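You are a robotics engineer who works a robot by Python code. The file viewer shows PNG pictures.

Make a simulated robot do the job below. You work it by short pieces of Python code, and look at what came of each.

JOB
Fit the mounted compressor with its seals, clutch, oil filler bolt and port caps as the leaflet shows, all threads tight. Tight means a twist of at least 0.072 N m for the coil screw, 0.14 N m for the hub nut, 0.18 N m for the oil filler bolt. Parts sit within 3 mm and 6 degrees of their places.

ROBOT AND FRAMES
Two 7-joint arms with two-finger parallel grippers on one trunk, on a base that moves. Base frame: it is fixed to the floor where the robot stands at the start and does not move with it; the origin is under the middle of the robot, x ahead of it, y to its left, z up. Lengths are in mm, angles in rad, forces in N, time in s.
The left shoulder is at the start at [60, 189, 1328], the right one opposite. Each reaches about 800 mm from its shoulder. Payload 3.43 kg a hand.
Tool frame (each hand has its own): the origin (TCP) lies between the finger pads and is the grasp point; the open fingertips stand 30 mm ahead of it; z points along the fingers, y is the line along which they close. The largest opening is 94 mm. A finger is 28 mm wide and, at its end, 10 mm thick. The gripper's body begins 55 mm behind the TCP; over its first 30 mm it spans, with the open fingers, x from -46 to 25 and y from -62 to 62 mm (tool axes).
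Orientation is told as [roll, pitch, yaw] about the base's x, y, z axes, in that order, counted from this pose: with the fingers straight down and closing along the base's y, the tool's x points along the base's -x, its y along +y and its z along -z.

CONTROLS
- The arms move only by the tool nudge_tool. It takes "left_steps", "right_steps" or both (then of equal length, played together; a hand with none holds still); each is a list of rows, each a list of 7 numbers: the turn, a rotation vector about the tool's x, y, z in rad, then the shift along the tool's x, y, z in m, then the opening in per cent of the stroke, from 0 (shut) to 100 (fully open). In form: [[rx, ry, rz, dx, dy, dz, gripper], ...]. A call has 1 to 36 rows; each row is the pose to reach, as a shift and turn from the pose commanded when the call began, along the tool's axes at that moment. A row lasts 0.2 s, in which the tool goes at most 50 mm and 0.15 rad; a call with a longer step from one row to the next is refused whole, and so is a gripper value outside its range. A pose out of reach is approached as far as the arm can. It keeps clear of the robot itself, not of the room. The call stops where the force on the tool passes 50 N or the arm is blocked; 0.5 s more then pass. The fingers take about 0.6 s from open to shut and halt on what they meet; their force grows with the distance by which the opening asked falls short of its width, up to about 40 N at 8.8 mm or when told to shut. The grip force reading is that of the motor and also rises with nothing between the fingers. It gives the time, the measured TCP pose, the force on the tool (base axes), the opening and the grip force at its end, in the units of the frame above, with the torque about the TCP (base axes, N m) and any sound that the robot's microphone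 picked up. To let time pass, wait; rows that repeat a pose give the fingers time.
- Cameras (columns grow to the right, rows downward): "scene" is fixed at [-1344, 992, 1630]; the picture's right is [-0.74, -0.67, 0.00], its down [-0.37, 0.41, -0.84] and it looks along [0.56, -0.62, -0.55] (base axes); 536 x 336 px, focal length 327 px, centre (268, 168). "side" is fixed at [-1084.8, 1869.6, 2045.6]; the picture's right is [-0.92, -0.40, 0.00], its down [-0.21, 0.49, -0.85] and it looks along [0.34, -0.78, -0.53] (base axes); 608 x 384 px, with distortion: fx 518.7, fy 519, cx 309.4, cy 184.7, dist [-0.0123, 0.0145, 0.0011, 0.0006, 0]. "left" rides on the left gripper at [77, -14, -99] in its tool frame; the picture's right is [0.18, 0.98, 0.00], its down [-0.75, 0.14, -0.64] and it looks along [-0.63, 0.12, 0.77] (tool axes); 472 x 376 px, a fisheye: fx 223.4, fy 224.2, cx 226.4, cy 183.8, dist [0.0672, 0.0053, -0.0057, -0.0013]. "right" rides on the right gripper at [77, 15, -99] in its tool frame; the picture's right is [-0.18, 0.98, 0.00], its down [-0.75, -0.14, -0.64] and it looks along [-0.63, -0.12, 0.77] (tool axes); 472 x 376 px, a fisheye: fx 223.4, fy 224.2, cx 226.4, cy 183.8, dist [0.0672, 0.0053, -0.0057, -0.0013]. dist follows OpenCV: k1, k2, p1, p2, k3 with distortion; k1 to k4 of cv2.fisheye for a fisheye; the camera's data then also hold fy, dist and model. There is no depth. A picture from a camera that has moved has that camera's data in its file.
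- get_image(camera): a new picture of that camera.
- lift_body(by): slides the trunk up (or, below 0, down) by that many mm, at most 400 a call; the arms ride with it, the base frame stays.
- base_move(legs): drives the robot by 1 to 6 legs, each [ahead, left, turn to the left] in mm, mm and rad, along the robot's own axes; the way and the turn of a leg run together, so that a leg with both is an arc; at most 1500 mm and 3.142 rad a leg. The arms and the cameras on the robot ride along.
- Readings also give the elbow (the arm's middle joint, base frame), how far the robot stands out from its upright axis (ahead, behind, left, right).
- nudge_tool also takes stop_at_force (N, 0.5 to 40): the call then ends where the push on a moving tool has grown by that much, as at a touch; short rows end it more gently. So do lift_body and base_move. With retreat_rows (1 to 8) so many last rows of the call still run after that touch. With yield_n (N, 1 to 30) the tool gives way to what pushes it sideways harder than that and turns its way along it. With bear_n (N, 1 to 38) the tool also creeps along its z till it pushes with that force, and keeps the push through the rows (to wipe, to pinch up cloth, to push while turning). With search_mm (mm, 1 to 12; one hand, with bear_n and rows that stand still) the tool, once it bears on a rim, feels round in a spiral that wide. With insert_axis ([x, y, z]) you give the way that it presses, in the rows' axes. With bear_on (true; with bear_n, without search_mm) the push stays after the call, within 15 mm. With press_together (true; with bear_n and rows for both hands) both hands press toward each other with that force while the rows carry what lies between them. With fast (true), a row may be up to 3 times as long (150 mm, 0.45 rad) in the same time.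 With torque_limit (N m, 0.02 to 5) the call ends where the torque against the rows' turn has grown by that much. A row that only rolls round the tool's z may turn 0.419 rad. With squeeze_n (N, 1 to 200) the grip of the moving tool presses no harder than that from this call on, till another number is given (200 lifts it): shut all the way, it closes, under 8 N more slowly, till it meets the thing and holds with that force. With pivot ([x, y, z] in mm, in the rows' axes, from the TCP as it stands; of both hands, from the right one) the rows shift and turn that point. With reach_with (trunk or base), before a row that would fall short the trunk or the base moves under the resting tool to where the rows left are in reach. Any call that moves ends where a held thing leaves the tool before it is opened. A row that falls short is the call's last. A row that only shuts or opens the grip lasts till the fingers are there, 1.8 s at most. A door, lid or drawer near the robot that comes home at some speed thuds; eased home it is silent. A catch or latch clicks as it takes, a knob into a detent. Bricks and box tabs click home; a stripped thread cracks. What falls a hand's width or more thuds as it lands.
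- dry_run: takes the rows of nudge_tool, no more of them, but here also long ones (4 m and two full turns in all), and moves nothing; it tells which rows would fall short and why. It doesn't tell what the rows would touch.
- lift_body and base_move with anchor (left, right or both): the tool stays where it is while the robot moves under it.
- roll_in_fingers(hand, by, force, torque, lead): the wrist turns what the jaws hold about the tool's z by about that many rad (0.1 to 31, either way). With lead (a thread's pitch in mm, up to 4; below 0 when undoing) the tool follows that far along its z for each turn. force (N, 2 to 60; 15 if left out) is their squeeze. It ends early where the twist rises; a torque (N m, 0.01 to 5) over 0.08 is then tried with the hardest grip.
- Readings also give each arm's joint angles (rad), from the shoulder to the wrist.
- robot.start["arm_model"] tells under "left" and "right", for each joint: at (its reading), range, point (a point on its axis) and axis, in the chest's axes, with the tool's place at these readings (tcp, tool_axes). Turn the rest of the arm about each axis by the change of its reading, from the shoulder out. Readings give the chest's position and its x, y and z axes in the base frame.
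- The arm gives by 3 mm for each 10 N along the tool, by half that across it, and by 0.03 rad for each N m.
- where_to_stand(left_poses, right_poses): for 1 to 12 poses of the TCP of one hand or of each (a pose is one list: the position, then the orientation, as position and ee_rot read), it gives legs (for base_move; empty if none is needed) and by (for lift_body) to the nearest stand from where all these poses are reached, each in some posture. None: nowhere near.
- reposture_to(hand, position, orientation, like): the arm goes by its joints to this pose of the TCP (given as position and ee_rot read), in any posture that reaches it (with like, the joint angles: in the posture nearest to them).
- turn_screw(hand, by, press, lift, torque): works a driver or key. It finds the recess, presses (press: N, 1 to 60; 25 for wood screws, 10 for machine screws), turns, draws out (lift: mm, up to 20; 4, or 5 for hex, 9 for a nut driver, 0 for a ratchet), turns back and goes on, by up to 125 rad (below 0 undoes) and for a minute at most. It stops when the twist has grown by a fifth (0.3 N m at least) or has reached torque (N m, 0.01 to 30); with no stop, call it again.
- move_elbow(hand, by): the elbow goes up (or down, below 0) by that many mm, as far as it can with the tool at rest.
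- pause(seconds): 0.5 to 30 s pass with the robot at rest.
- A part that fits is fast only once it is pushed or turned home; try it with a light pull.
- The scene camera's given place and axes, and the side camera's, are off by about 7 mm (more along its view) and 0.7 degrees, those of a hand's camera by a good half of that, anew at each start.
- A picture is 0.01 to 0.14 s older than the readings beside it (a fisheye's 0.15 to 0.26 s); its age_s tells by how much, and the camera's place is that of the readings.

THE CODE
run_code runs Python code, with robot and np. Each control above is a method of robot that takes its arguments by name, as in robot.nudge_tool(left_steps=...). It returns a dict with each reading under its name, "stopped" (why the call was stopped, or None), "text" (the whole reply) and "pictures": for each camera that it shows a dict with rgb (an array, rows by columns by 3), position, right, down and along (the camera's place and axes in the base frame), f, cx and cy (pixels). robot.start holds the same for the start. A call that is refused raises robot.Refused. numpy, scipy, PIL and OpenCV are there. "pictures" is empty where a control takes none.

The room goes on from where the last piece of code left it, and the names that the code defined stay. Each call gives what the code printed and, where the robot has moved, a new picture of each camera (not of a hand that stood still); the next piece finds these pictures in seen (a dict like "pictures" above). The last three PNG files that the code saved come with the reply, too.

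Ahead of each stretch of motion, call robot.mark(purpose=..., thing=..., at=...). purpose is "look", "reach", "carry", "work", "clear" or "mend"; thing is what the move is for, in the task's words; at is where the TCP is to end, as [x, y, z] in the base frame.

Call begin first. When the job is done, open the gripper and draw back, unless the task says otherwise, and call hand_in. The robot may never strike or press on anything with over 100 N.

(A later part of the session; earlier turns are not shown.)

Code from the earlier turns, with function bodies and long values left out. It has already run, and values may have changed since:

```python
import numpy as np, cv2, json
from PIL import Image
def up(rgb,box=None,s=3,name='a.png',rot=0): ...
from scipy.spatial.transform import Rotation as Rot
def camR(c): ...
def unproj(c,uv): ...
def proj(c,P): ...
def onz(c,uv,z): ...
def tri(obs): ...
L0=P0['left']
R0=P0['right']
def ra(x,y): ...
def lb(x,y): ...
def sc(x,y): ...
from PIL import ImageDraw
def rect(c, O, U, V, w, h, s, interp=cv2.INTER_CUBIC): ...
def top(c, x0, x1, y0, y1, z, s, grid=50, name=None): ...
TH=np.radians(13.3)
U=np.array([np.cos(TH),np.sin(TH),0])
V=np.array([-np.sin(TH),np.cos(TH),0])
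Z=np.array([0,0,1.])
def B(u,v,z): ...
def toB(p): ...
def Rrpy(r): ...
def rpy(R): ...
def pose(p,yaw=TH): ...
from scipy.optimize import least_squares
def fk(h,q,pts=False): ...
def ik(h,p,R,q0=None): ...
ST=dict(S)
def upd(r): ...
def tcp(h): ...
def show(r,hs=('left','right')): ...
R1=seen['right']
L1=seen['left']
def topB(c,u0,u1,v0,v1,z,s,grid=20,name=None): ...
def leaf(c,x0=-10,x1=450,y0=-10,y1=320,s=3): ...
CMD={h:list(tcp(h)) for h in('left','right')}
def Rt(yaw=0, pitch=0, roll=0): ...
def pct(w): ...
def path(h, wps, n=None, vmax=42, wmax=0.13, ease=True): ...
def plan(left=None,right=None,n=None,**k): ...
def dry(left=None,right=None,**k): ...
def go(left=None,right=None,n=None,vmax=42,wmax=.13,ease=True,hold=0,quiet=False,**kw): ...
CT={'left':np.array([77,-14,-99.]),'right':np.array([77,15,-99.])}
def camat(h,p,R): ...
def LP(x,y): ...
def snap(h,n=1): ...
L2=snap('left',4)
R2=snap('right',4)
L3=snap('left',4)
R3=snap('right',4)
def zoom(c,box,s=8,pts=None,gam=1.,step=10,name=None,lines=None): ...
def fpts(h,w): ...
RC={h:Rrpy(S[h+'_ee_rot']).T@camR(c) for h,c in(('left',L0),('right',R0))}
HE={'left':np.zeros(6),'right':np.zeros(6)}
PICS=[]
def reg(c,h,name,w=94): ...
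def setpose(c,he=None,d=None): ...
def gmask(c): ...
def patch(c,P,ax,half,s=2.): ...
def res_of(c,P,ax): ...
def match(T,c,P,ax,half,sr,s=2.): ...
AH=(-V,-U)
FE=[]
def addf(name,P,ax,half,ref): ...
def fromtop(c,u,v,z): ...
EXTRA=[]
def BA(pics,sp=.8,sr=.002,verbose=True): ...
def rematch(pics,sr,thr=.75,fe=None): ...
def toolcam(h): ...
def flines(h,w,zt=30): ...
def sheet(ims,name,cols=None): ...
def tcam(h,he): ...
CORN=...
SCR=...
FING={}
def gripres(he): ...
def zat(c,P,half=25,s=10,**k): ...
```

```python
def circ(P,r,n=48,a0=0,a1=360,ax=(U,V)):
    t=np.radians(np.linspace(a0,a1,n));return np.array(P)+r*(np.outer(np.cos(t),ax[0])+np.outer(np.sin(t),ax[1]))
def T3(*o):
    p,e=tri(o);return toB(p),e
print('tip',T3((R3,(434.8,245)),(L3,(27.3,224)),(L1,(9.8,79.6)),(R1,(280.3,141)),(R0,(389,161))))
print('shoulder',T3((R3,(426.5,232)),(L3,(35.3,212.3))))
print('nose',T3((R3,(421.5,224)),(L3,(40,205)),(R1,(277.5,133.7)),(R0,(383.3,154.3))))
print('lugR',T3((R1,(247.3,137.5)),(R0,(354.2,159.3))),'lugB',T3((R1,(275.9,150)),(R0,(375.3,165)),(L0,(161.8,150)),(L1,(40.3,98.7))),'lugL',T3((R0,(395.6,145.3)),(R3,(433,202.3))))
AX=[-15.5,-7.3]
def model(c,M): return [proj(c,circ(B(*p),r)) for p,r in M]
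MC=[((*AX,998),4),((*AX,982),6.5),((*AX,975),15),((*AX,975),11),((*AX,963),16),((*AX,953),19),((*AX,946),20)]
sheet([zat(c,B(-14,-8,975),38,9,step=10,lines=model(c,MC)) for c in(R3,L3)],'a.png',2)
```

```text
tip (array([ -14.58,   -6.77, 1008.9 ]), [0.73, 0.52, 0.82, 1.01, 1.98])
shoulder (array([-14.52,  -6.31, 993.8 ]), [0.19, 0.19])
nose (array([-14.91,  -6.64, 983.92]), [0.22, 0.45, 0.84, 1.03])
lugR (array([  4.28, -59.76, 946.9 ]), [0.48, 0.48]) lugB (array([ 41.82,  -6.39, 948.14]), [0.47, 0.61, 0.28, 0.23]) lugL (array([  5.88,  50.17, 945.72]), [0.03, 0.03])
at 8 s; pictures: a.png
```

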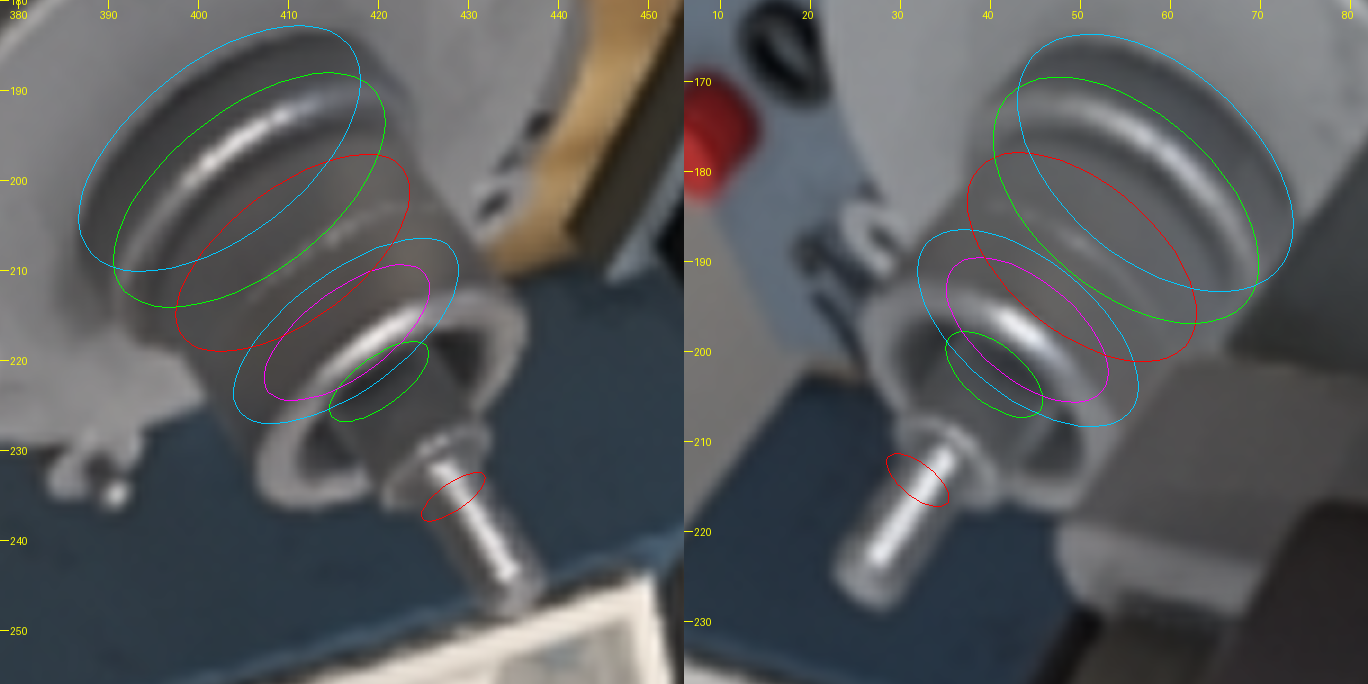

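```python
AX=[-14.7,-6.5]
MC=[((*AX,1009),4),((*AX,994),6.8),((*AX,984),15.5),((*AX,984),11),((*AX,971.5),16),((*AX,956),20),((*AX,947.5),20.5)]
sheet([zat(c,B(-14,-8,980),40,8,step=10,lines=model(c,MC)) for c in(R3,L3)],'a.png',2)
PU=[-163.9,150.1];CO=[-25.7,143.7];HU=[105.3,144.9]
MP=[((*PU,871),60),((*PU,871),17),((*PU,847),60),((*CO,873),47),((*CO,873),34),((*CO,849),47),((*CO,849),22),((*HU,854.5),53),((*HU,865.5),13),((*HU,847),53)]
sheet([zoom(R1,(295,0,380,170),6,lines=model(R1,MP)),zoom(R0,(375,15,460,185),6,lines=model(R0,MP))],'b.png')
zoom(L3,(140,0,310,245),5,lines=model(L3,MP),name='c.png')
```

```text
at 8 s; pictures: a.png, b.png, c.png
```

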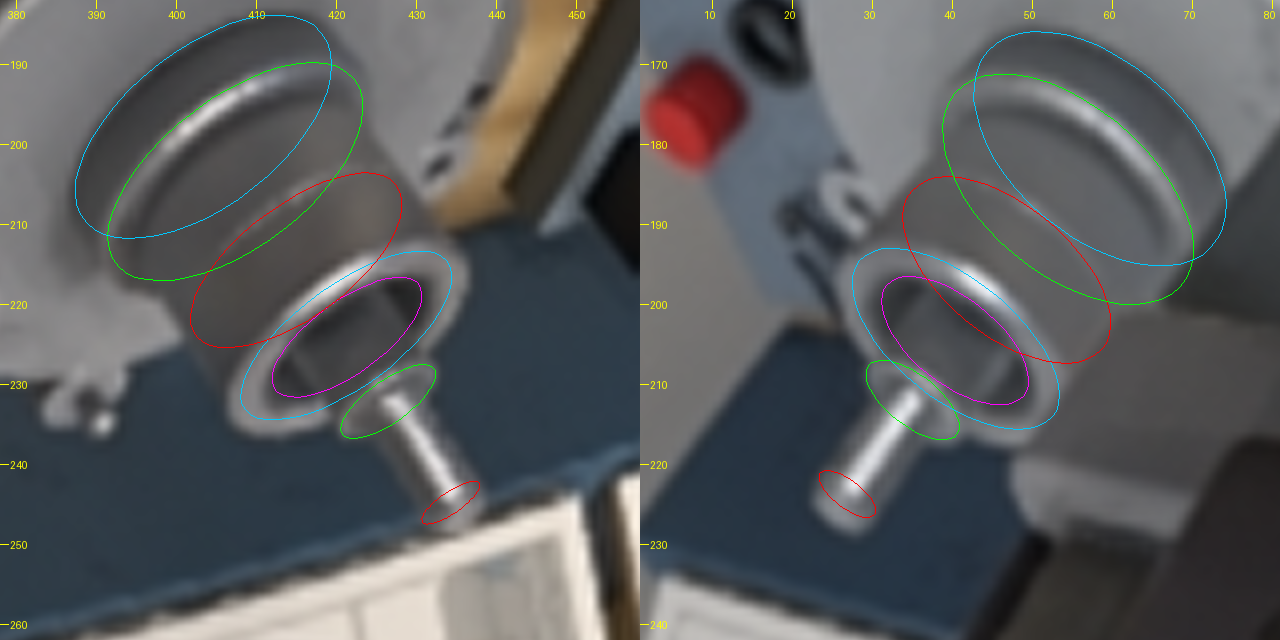

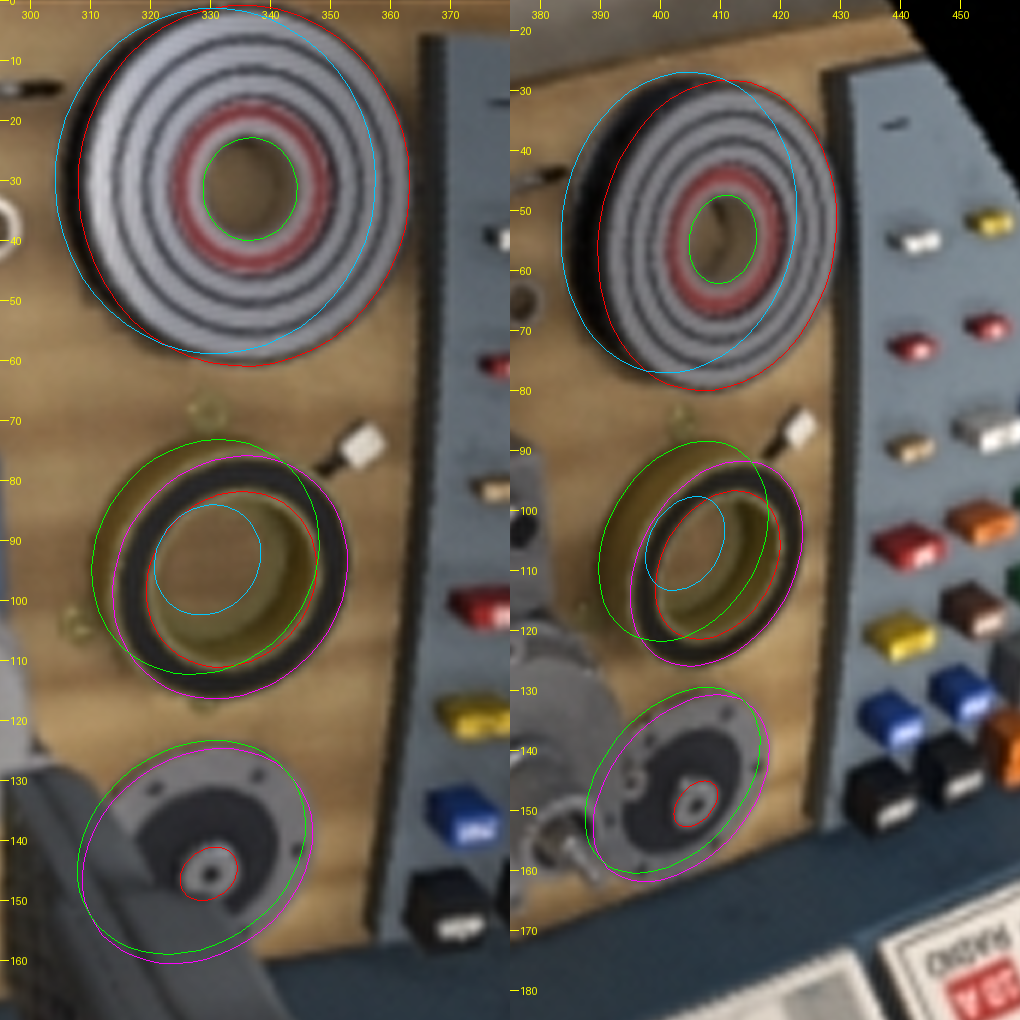

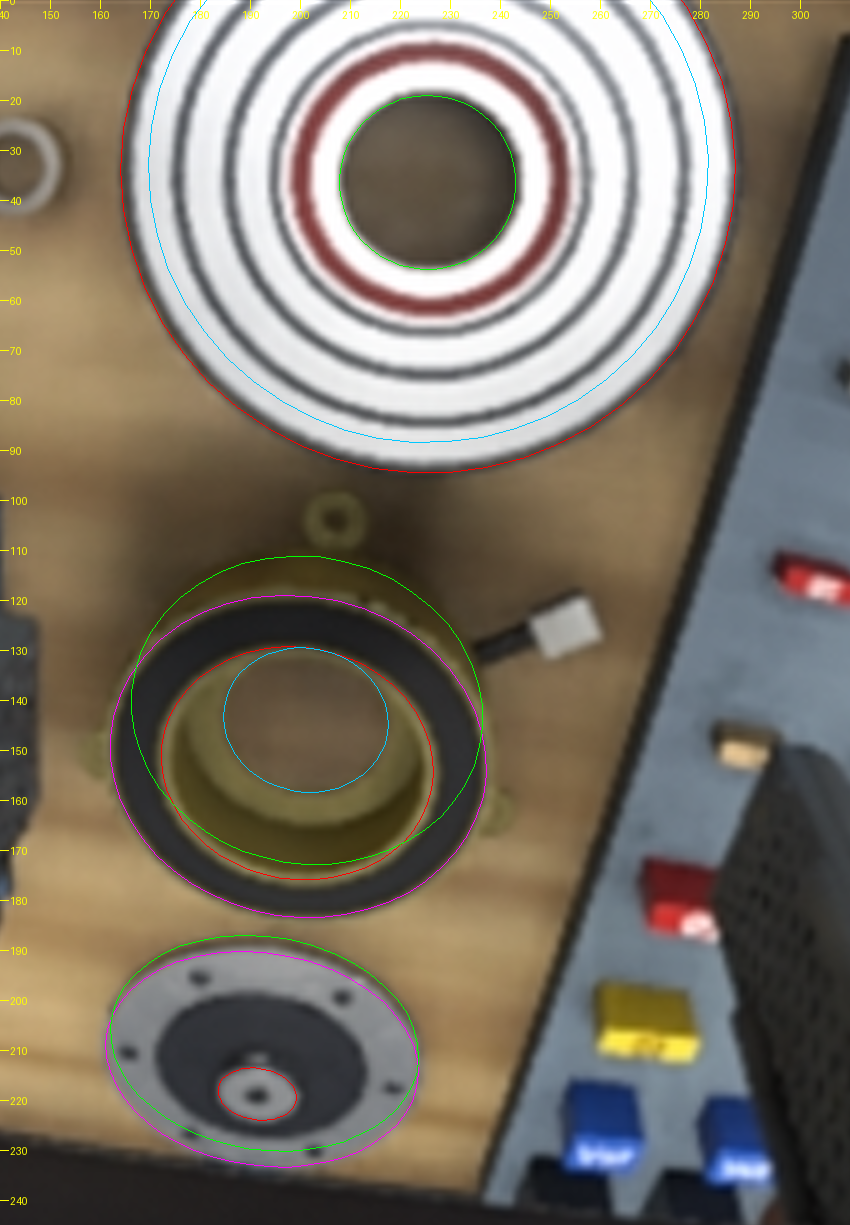

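```python
topB(R3,-215,-20,-250,-110,855,6,10,'a.png');topB(R3,-40,130,-250,-110,855,6,10,'b.png');topB(R1,-40,170,-250,-110,855,6,10,'c.png')
```

```text
at 8 s; pictures: a.png, b.png, c.png
```

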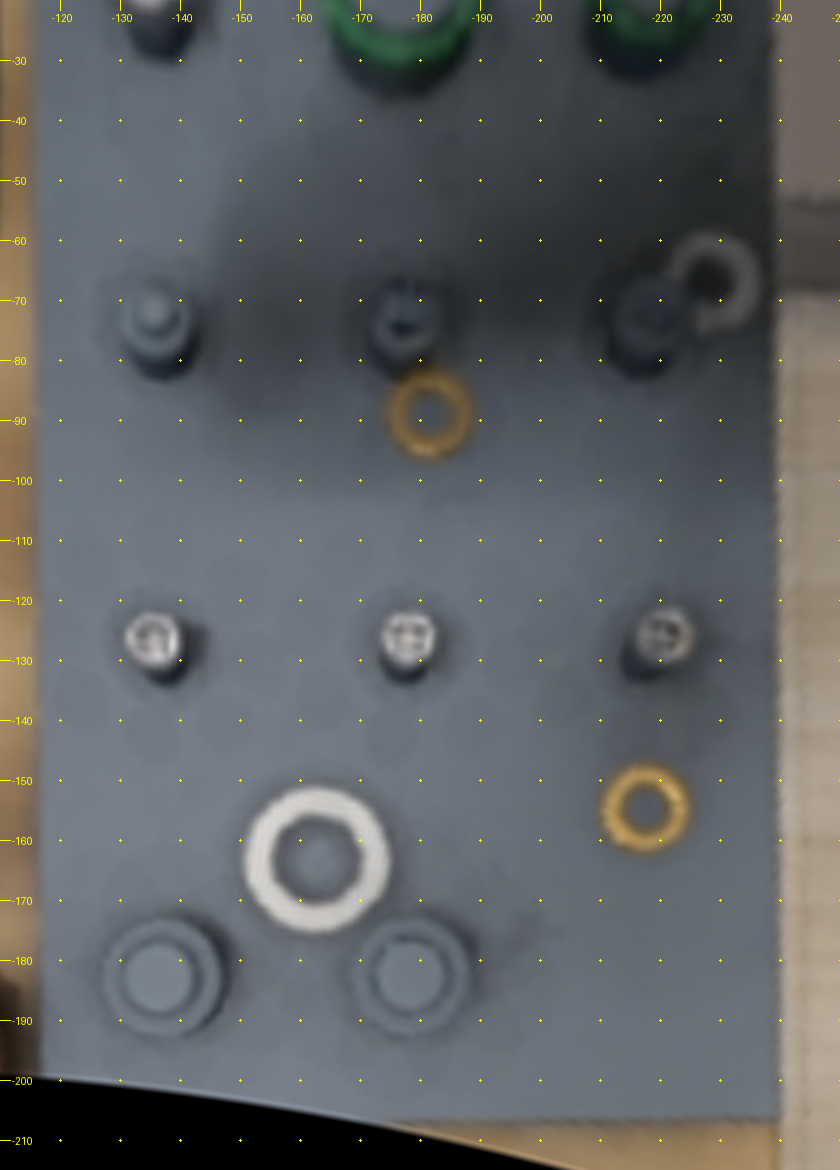

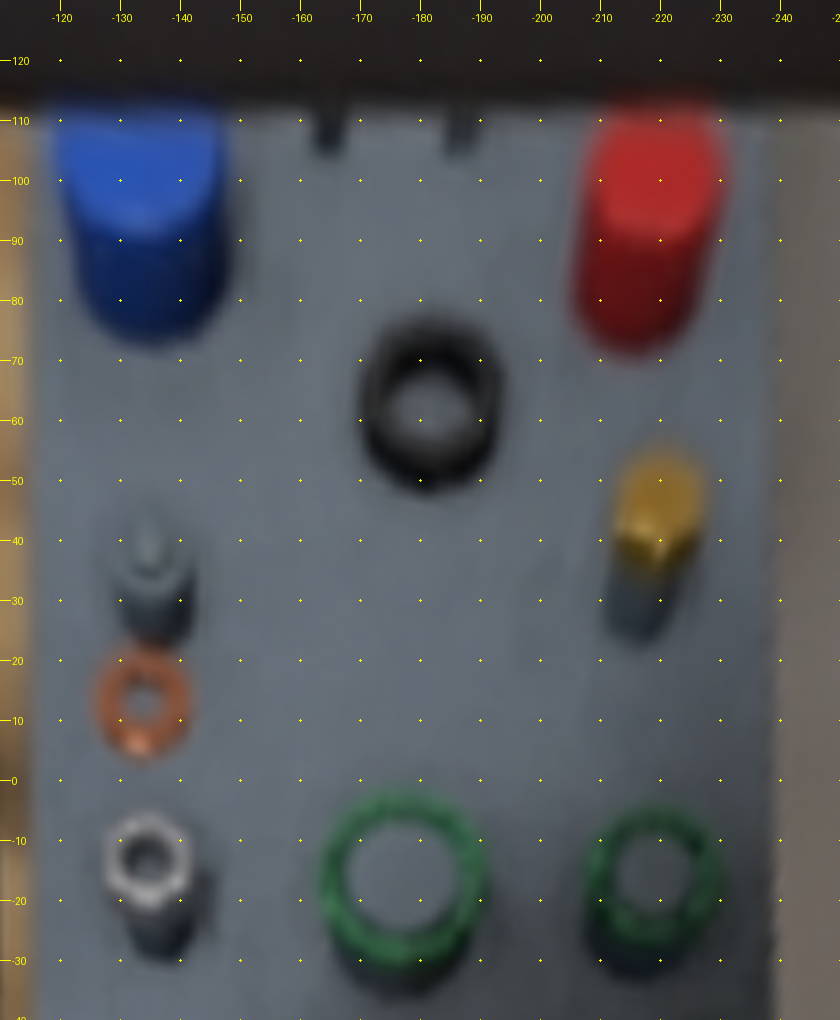

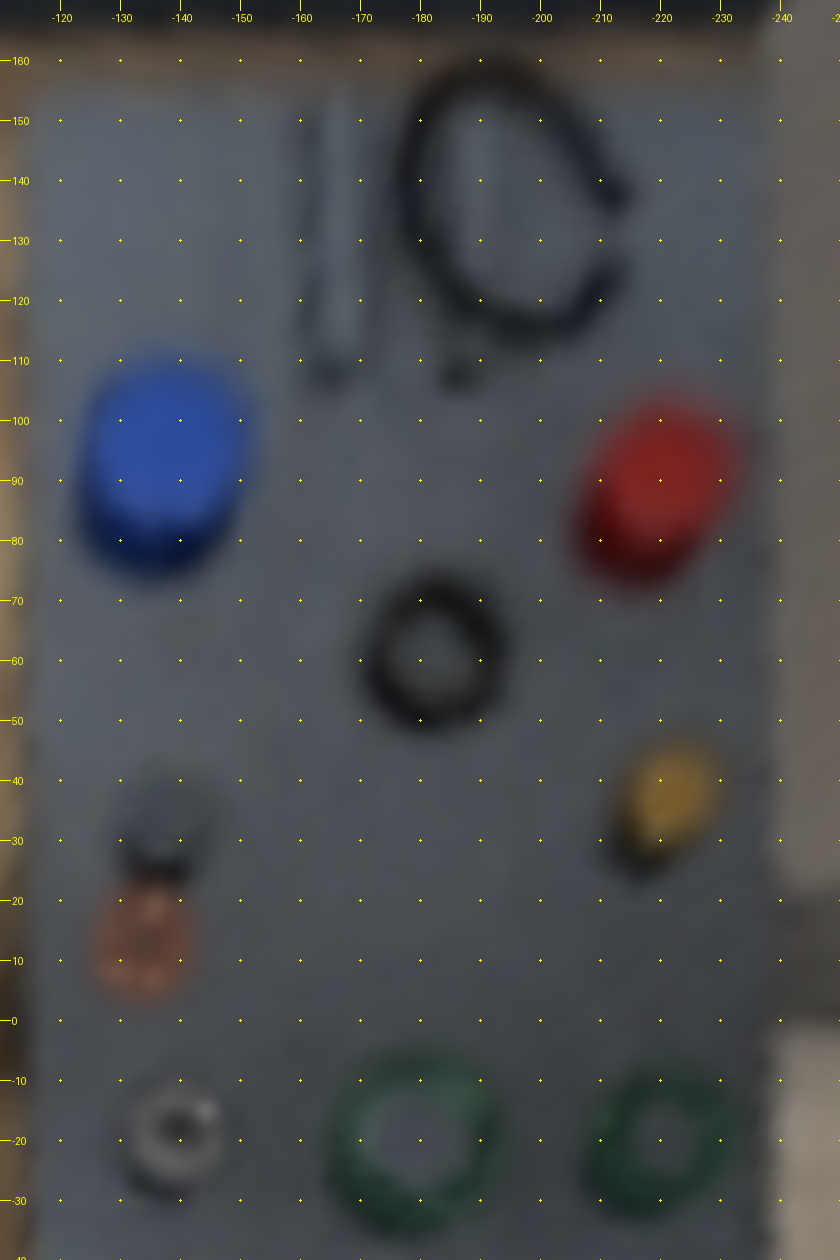

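```python
NP=[10]
def look(h,n=4,sync=True):
    c=snap(h,n);NP[0]+=1;c['n']=NP[0];reg(c,h,h[0].upper()+str(NP[0]),ST[h+'_grip_width'])
    if sync: CMD[h]=[c['tp'].copy(),c['tR'].copy()]
    print(c['name'],'tcp',toB(c['tp']),'tilt',np.degrees(rpy(Rot.from_euler('z',-TH).as_matrix()@c['tR'])),'vs cmd',toB(c['tp'])-toB(c['cmd'][0]))
    return c
def edgepts(c,P,r,sign=0,w=2.,a0=0,a1=360,n=60,ch=None,ax=(U,V)):
    t=np.radians(np.linspace(a0,a1,n,endpoint=False));rs=np.arange(-w,w+.01,.1)+r
    D=np.outer(np.cos(t),ax[0])+np.outer(np.sin(t),ax[1]);Q=P+D[:,None]*rs[None,:,None]
    uv=proj(c,Q.reshape(-1,3)).reshape(n,-1,2).astype(np.float32)
    im=c['rgb'].astype(np.float32);g=im@np.array(ch if ch is not None else [1/3]*3,np.float32)
    from scipy.ndimage import map_coordinates,gaussian_filter1d
    pr=map_coordinates(g,[uv[...,1],uv[...,0]],order=3);d=gaussian_filter1d(pr,2,axis=1,order=1,mode='nearest')*10
    d=abs(d) if sign==0 else d*sign
    k=d.argmax(1);ok=(k>1)&(k<len(rs)-2);return Q[np.arange(n),k][ok],d[np.arange(n),k][ok]
def fitc(c,p,r,sign=0,w=2.,arcs=((0,360),),fixr=False,ch=None,it=3,q=False):
    p=np.array(p,float)
    for i in range(it):
        E=[edgepts(c,B(*p),r,sign,w if i==0 else min(w,1.2),a,b,max(8,int((b-a)/5)),ch) for a,b in arcs]
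        Q=toB(np.vstack([e[0] for e in E]));g=np.concatenate([e[1] for e in E]);wt=np.clip(g/np.percentile(g,70),0,1)
        f=lambda x:wt*(np.hypot(Q[:,0]-x[0],Q[:,1]-x[1])-(r if fixr else x[2]))
        s=least_squares(f,[p[0],p[1],r],loss='cauchy',f_scale=.2);p[:2]=s.x[:2];r=r if fixr else s.x[2]
    if not q: print('circle',p,'r %.2f'%r,'n',len(Q),'mad %.2f'%np.median(abs(s.fun)))
    return p,r
def view(c,p,half=25,s=14,M=(),grid=5,name=None,gam=1.,L=()):
    # top view about bench point p on its plane, with model circles
    u0,u1,v0,v1=p[0]-half,p[0]+half,p[1]-half,p[1]+half
    cc=c if gam==1 else dict(c,rgb=(255*(c['rgb']/255.)**gam).astype(np.uint8))
    I=topB(cc,u0,u1,v0,v1,p[2],s,grid);d=ImageDraw.Draw(I)
    for i,Q in enumerate([circ(B(*q),r) for q,r in M]+list(L)):
        W=toB(onz(c,proj(c,Q),p[2]));d.line([((v1-b)*s,(u1-a)*s) for a,b,_ in W],fill=[(255,0,0),(0,255,0),(0,200,255),(255,0,255)][i%4])
    if name: I.save(name)
    return I
def foot(p,R,w,th=9):
    return [np.array([p+R@[x,s*y,30] for x,y in((13.5,w/2),(-13.5,w/2),(-13.5,w/2+th),(13.5,w/2+th),(13.5,w/2))]) for s in(-1,1)]
CMD['right']=[R3['tp'].copy(),R3['tR'].copy()];CMD['left']=[L3['tp'].copy(),L3['tR'].copy()]
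ZT=855.
robot.mark(purpose='reach',thing='shaft seal',at=B(59.5,-181.3,ZT+32).tolist())
r=go(right=[(B(30,-181,950),Rt(-17),pct(40)),(B(59.5,-181.3,ZT+30+24),Rt(-20),pct(34))])
c=look('right');Ra=c
view(c,(75,-181,855),60,9,M=[((59.5,-181.3,855),11),((59.5,-181.3,861),11)],grid=10,name='a.png',gam=.7,L=foot(c['tp']-Z*22,c['tR'],34))
```

```text
right meas-target [-2.04  0.12 -1.1 ]
t 9.7 stopped: None
right B [  57.46 -181.18  907.9 ] rpy [0.002, 0.0, -0.118] F [0.5, 0.2, 0.9] T [0.0, 0.04, -0.02] w 33.5 gf 0.1
R11 tcp [  58.62 -182.97  907.41] tilt [  0.     0.07 -19.93] vs cmd [-0.88 -1.67 -1.59]
at 10 s; pictures: scene, right, side, a.png
```

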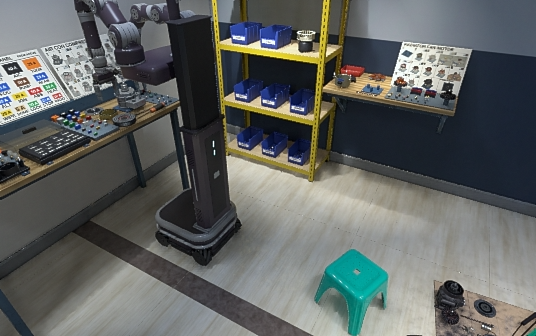

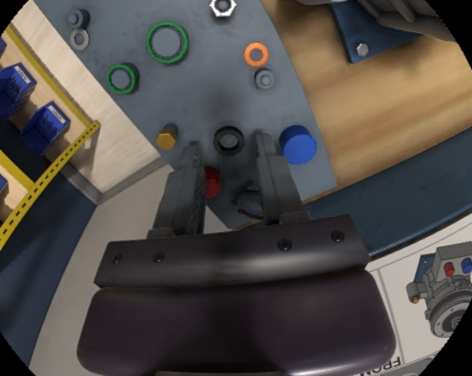

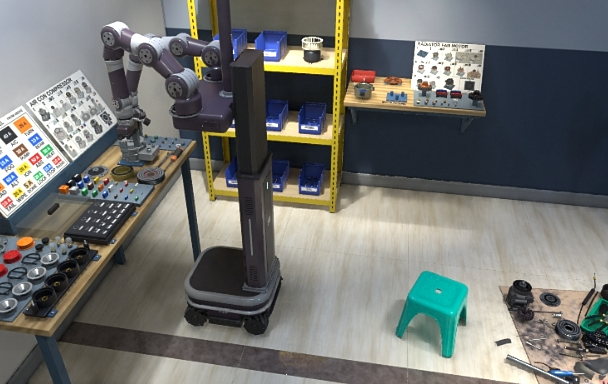

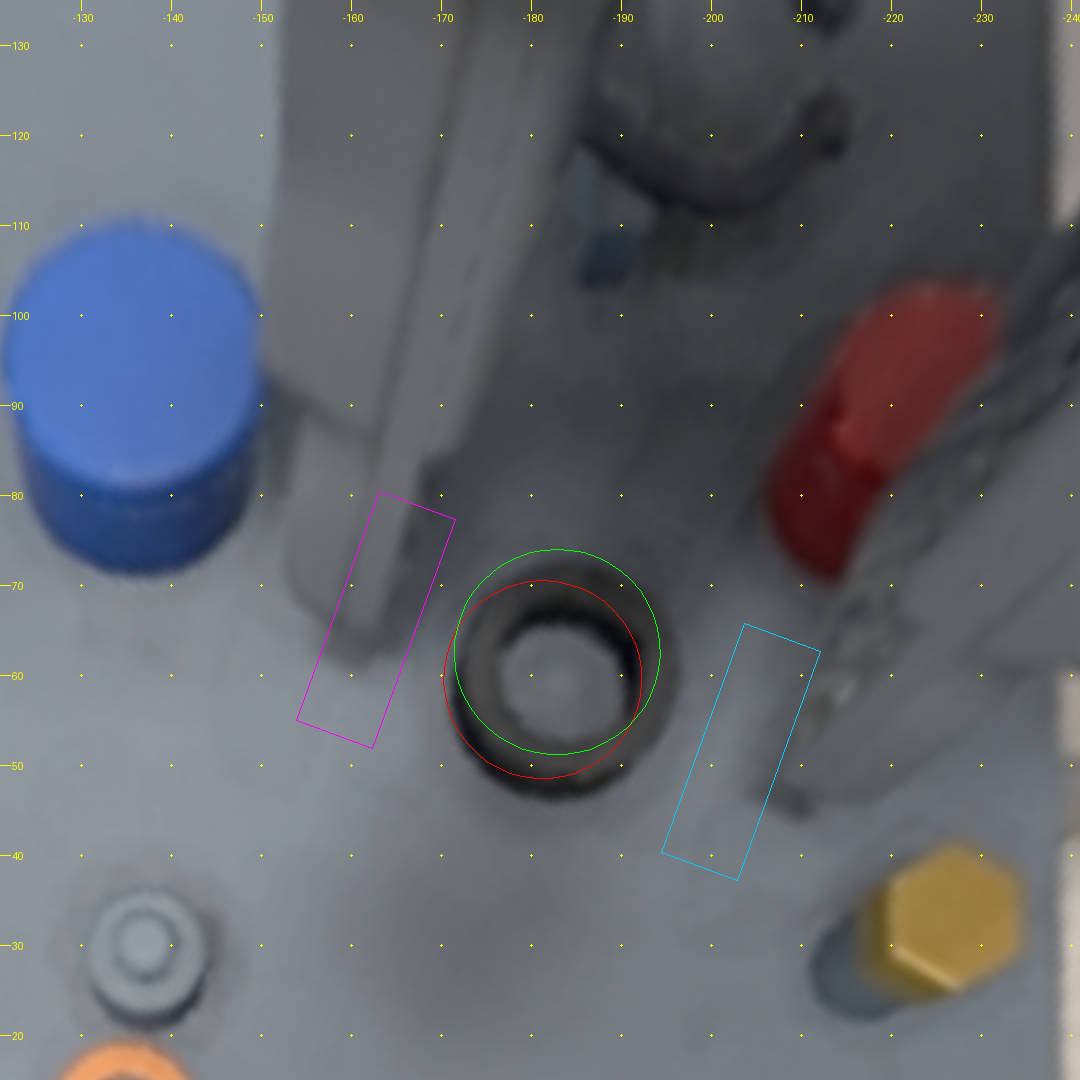

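```python
PICS.append(Ra)
for n,u,v,z,hf in[('bluetop',83,-135.5,873,15),('bolttop',27,-217,875,8),('postcu',27,-137,864,7),('ridge',104,-187,858,5)]:
    addf(n,B(u,v,z),AH,hf,Ra)
rematch(PICS,4);BA(PICS,verbose=False);rematch(PICS,2.5);BA(PICS)
for f in FE:
    if Ra['name'] in f['obs'] and len(f['obs'])>1: print(f['name'],len(f['obs']),toB(f['P']))
print(toB(Ra['tp']))
zoom(Ra,(170,110,290,230),9,gam=.6,name='a.png',lines=flines('right',34.3,29.5))
zoom(Ra,(55,0,285,105),6,gam=.7,name='b.png')
```

```text
left [-0.46  3.33  4.75] [-0.69  3.81 -7.06] sd [0.56 0.26 0.97] [1.39 2.13 1.52]
right [ 8.27 -1.08 -4.59] [ 0.32 -2.05 -3.16] sd [0.61 0.32 1.03] [1.51 2.   1.5 ]
L0 20 med px 0.06 [-0.52  0.23  0.28] [-0.47  0.49 -0.05]
L1 13 med px 0.03 [0.27 0.42 0.01] [-0.33  0.87  1.92]
L2 8 med px 0.01 [-0.9  -0.29 -0.03] [-0.37  0.19 -0.32]
L3 15 med px 0.04 [ 0.45 -0.54 -0.2 ] [ 0.38 -0.2  -0.54]
R0 21 med px 0.05 [-0.11 -0.71 -0.07] [-0.34 -0.54 -1.52]
R1 19 med px 0.08 [ 0.68  0.72 -0.06] [ 1.33 -0.92  0.23]
R2 6 med px 0.02 [ 0.14 -0.53 -0.35] [-0.39 -0.05 -0.16]
R3 16 med px 0.04 [-0.48 -0.02  0.33] [-0.19  0.07  0.25]
R11 3 med px 0.02 [0.47 0.73 0.09] [ 0.22 -0.12 -0.08]
left [-0.43  3.32  4.65] [-0.71  3.77 -7.2 ] sd [0.56 0.26 0.97] [1.39 2.13 1.52]
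right [ 8.3  -1.08 -4.7 ] [ 0.27 -1.93 -3.05] sd [0.61 0.32 1.03] [1.51 2.   1.5 ]
bluetop 2 [  87.91 -134.45  867.27]
bolttop 3 [  27.51 -216.55  874.95]
postcu 2 [  27.69 -136.12  863.35]
[  59.25 -182.36  907.5 ]
at 10 s; pictures: a.png, b.png
```

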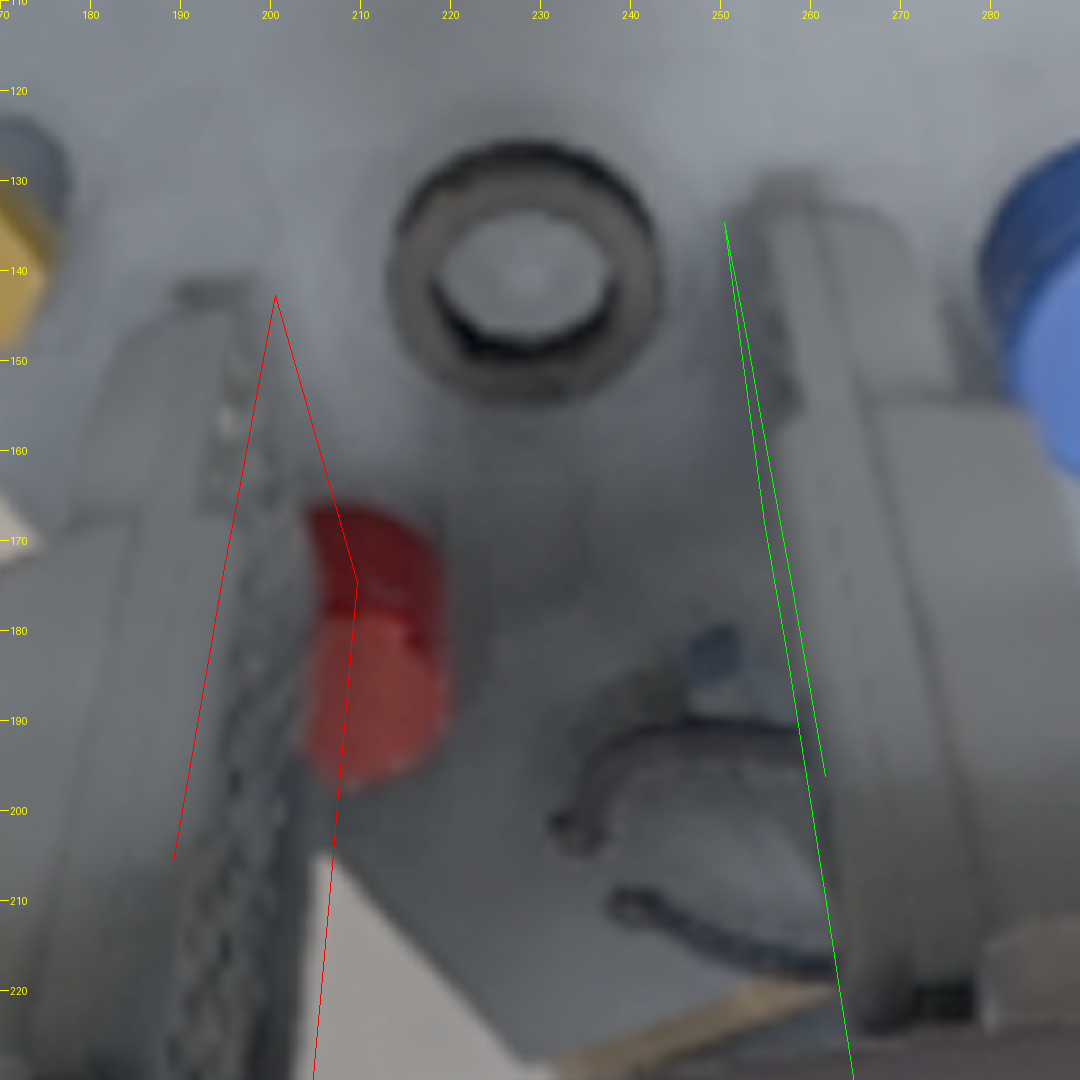

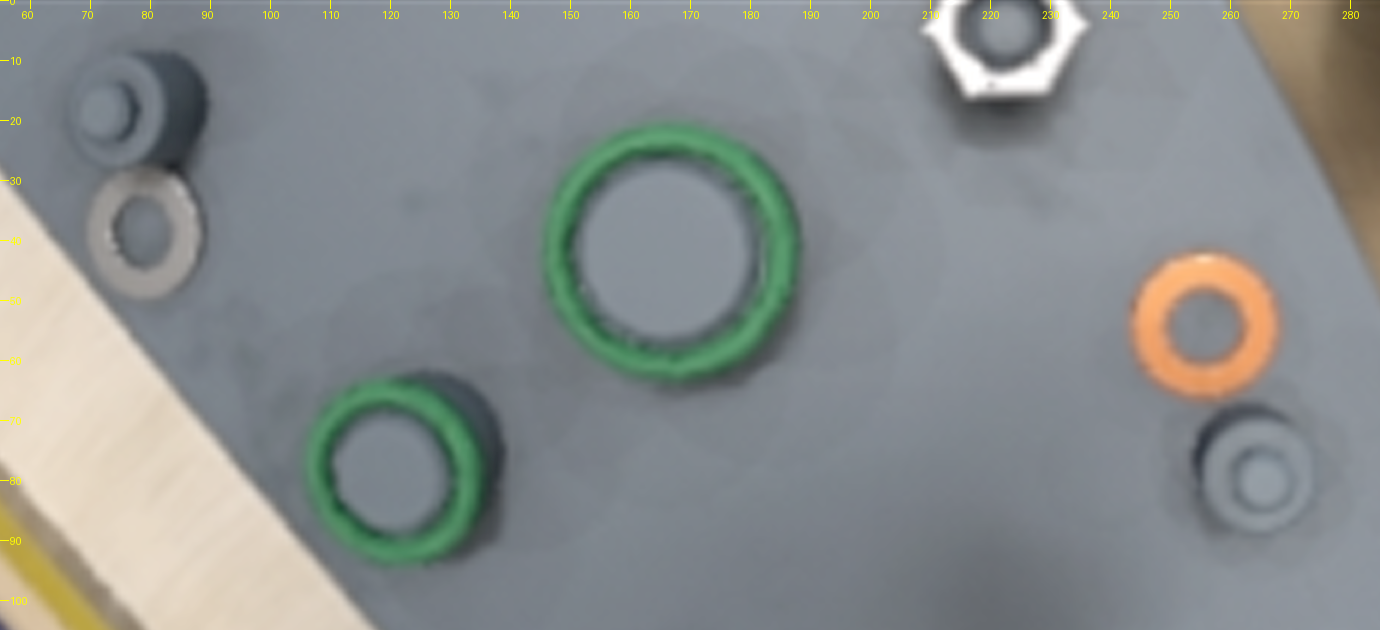

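```python
r=robot.get_image(camera='right');print({k:v for k,v in r.items() if k!='pictures'});c=r['pictures']['right'];print(c['age_s'],c['position'],Ra['rawp']+Ra['rawR']@CT['right'])
print(abs(c['rgb'].astype(int)-Ra['rgb']).mean())
zoom(c,(130,110,330,245),6,gam=.6,name='a.png',lines=flines('right',34.3,29.5))
zoom(R3,(90,110,380,245),4,gam=.6,name='b.png',lines=flines('right',94.8,29.5))
```

```text
{'stopped': None, 'text': 'taken', 'taken': ''}
0.188 [ 559.5   74.2 1006.5] [ 559.5   74.2 1006.5]
0.688123572544777
at 10 s; pictures: a.png, b.png
```

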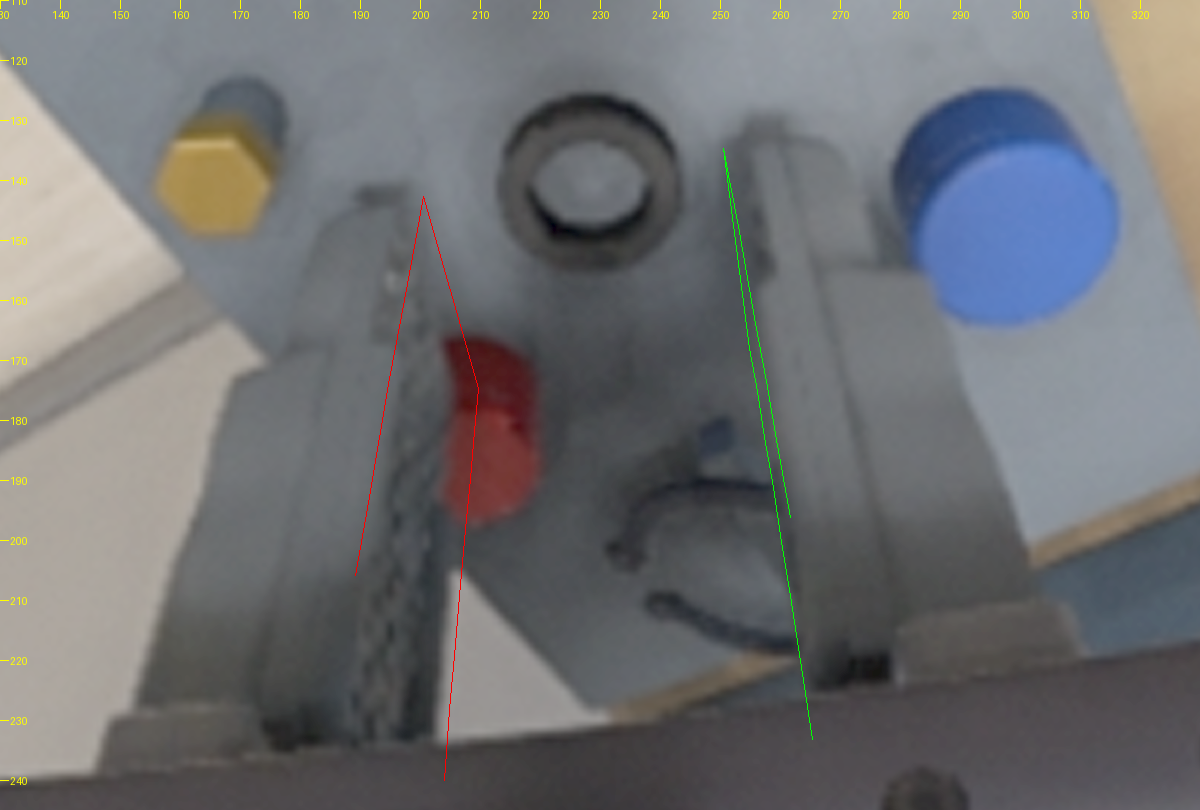

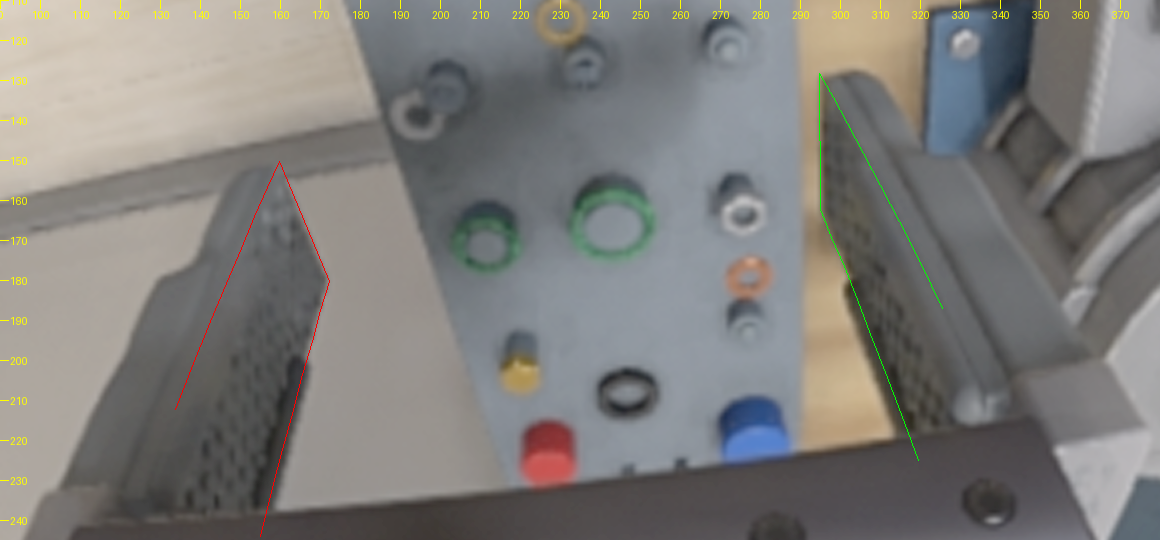

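```python
r=upd(robot.pause(seconds=0.5));show(r,['right'])
c=look('right',sync=False);print(c['rawp']-Ra['rawp'])
zoom(c,(130,110,330,245),6,gam=.6,name='a.png',lines=flines('right',34.3,29.5))
print(abs(c['rgb'].astype(int)-Ra['rgb']).mean())
```

```text
t 10.2 stopped: None
right B [  57.66 -181.22  908.  ] rpy [0.002, 0.0, -0.118] F [0.1, -0.9, 0.5] T [-0.02, 0.02, -0.02] w 33.5 gf 0.1
R12 tcp [  58.88 -182.96  907.44] tilt [  0.02   0.04 -19.9 ] vs cmd [0.26 0.   0.02]
[0.25 0.06 0.02]
4.377892475057098
at 10 s; pictures: scene, side, a.png
```

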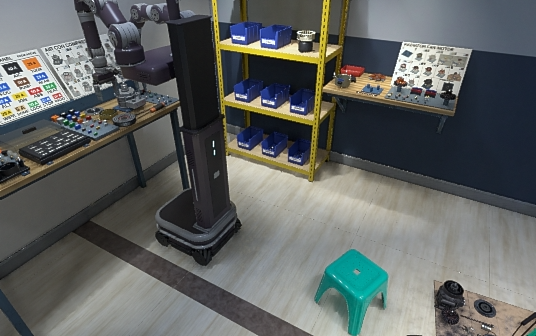

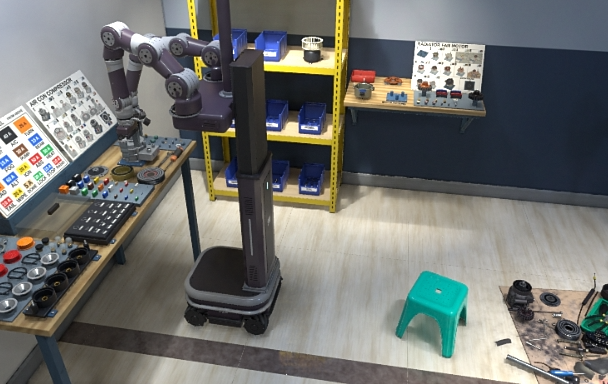

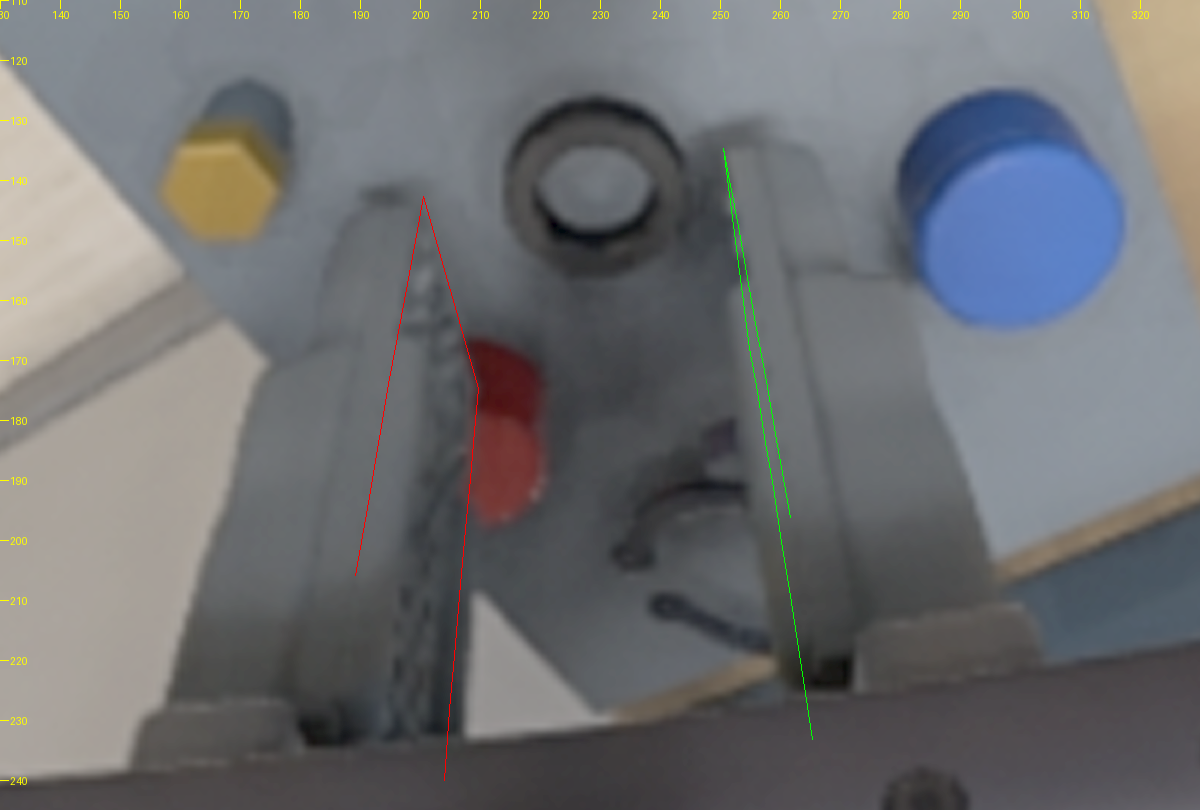

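```python
PICS.remove(Ra)
for f in FE[:]:
    if f['ref'] is Ra: FE.remove(f)
    else: f['obs'].pop(Ra['name'],None)
Ra=c;CMD['right']=[c['tp'].copy(),c['tR'].copy()]
p,r_=fitc(c,(58,-182.6,861),7.2,-1,1.5,arcs=((100,260),));p2,r2=fitc(c,(58,-182.6,855),11,-0,1.5,arcs=((120,220),),fixr=True)
view(c,(58,-182.6,861),20,20,M=[(p,r_),(p,11),((p[0],p[1],855),11)],name='a.png',gam=.6)
def settle(): return upd(robot.pause(seconds=0.5))
def here(h): return toB(CMD[h][0])
def line(h,tgt,step,R=None,g=None,**kw):
    n=max(1,int(np.ceil(np.linalg.norm(tgt-CMD[h][0])/step)))
    return go(**{h:[(tgt,R,g)]},n=n,ease=False,**kw)
```

```text
circle [  57.63 -181.81  861.  ] r 6.57 n 32 mad 0.09
circle [  57.83 -182.03  855.  ] r 11.00 n 20 mad 0.09
at 10 s; pictures: a.png
```

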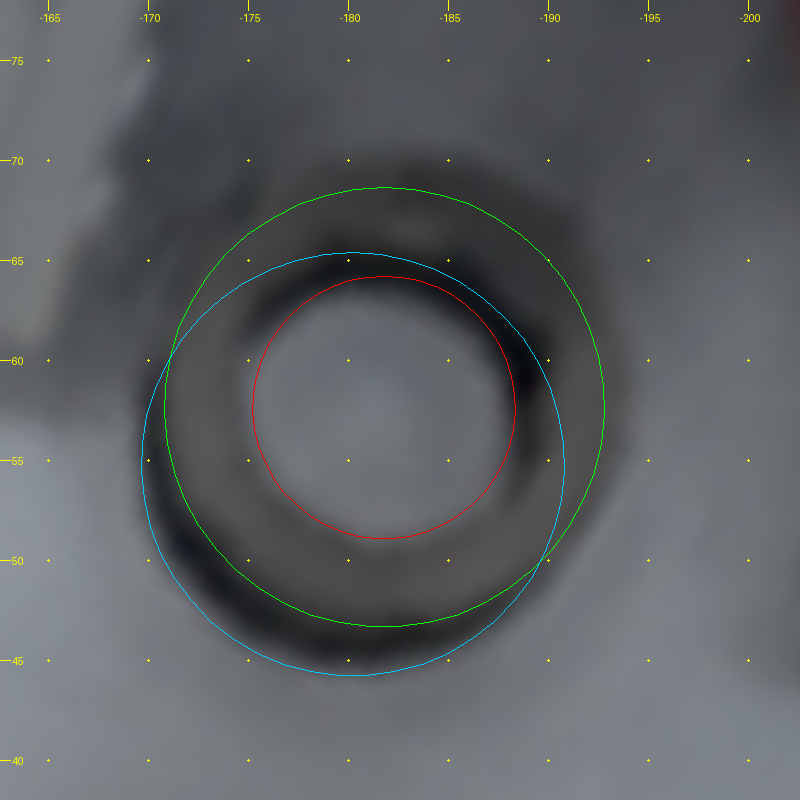

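```python
r=go(right=[(B(58.4,-182.2,892),Rt(-20)),(B(58.4,-182.2,881),Rt(-20))],n=9,ease=False,stop_at_force=3)
print(r['text'])
r=settle();show(r,['right']);c=look('right')
zoom(c,(170,110,290,200),8,gam=.6,name='a.png',lines=flines('right',34.3,29.5))
```

```text
t 12.7 stopped: stopped in row 9 (right hand): the force on the tool changed by as much as was asked; the commanded pose now lies on the row's line, as far along as the tool got
right B [  58.27 -179.93  885.1 ] rpy [0.002, 0.0, -0.118] F [0.5, 0.5, -0.6] T [-0.03, 0.02, 0.0] w 33.5 gf 0.1
time: 12.7
left_position: [398.5, 348.7, 1013.5]
left_ee_rot: [-0.003, -0.001, 0.232]
left_ft_force: [0.5, 0.0, -0.4]
left_torque: [-0.01, -0.04, 0.04]
left_grip_width: 94.2
left_grip_force: 0.1
left_joint angles: [-0.145, 0.764, 0.291, 2.1, -0.211, -0.017, 0.365]
left_elbow: [367.1, 346.3, 1489.4]
right_position: [633.1, 53.3, 885.1]
right_ee_rot: [0.002, 0.0, -0.118]
right_ft_force: [0.5, 0.5, -0.6]
right_torque: [-0.03, 0.02, 0.0]
right_grip_width: 33.5
right_grip_force: 0.1
right_joint angles: [0.009, 1.452, 0.021, 1.265, 0.003, 0.401, 0.328]
right_elbow: [498.7, 25.0, 1330.0]
right joints allow a turn about the tool's z of: [2.618, -3.316]
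trunk travel left (down, up): [-900.0, 90.0]
robot x, y, heading: [86.1, 127.3, 0.222]
stands out: [568.0, 263.0, 263.0, 255.0]
chest position: [87.0, 127.3, 1326.6]
chest axes: [[0.9752, 0.2213, -0.0023], [-0.2213, 0.9752, 0.0002], [0.0023, 0.0004, 1.0]]
stopped in row 9 (right hand): the force on the tool changed by as much as was asked; the commanded pose now lies on the row's line, as far along as the tool got
t 13.2 stopped: None
right B [  58.17 -179.91  885.1 ] rpy [0.002, 0.0, -0.118] F [-1.0, -0.2, 0.9] T [0.04, 0.02, -0.03] w 33.5 gf 0.2
R13 tcp [  59.22 -179.81  885.53] tilt [  0.     0.2  -19.95] vs cmd [0.96 0.12 0.43]
at 13 s; pictures: scene, right, side, a.png
```

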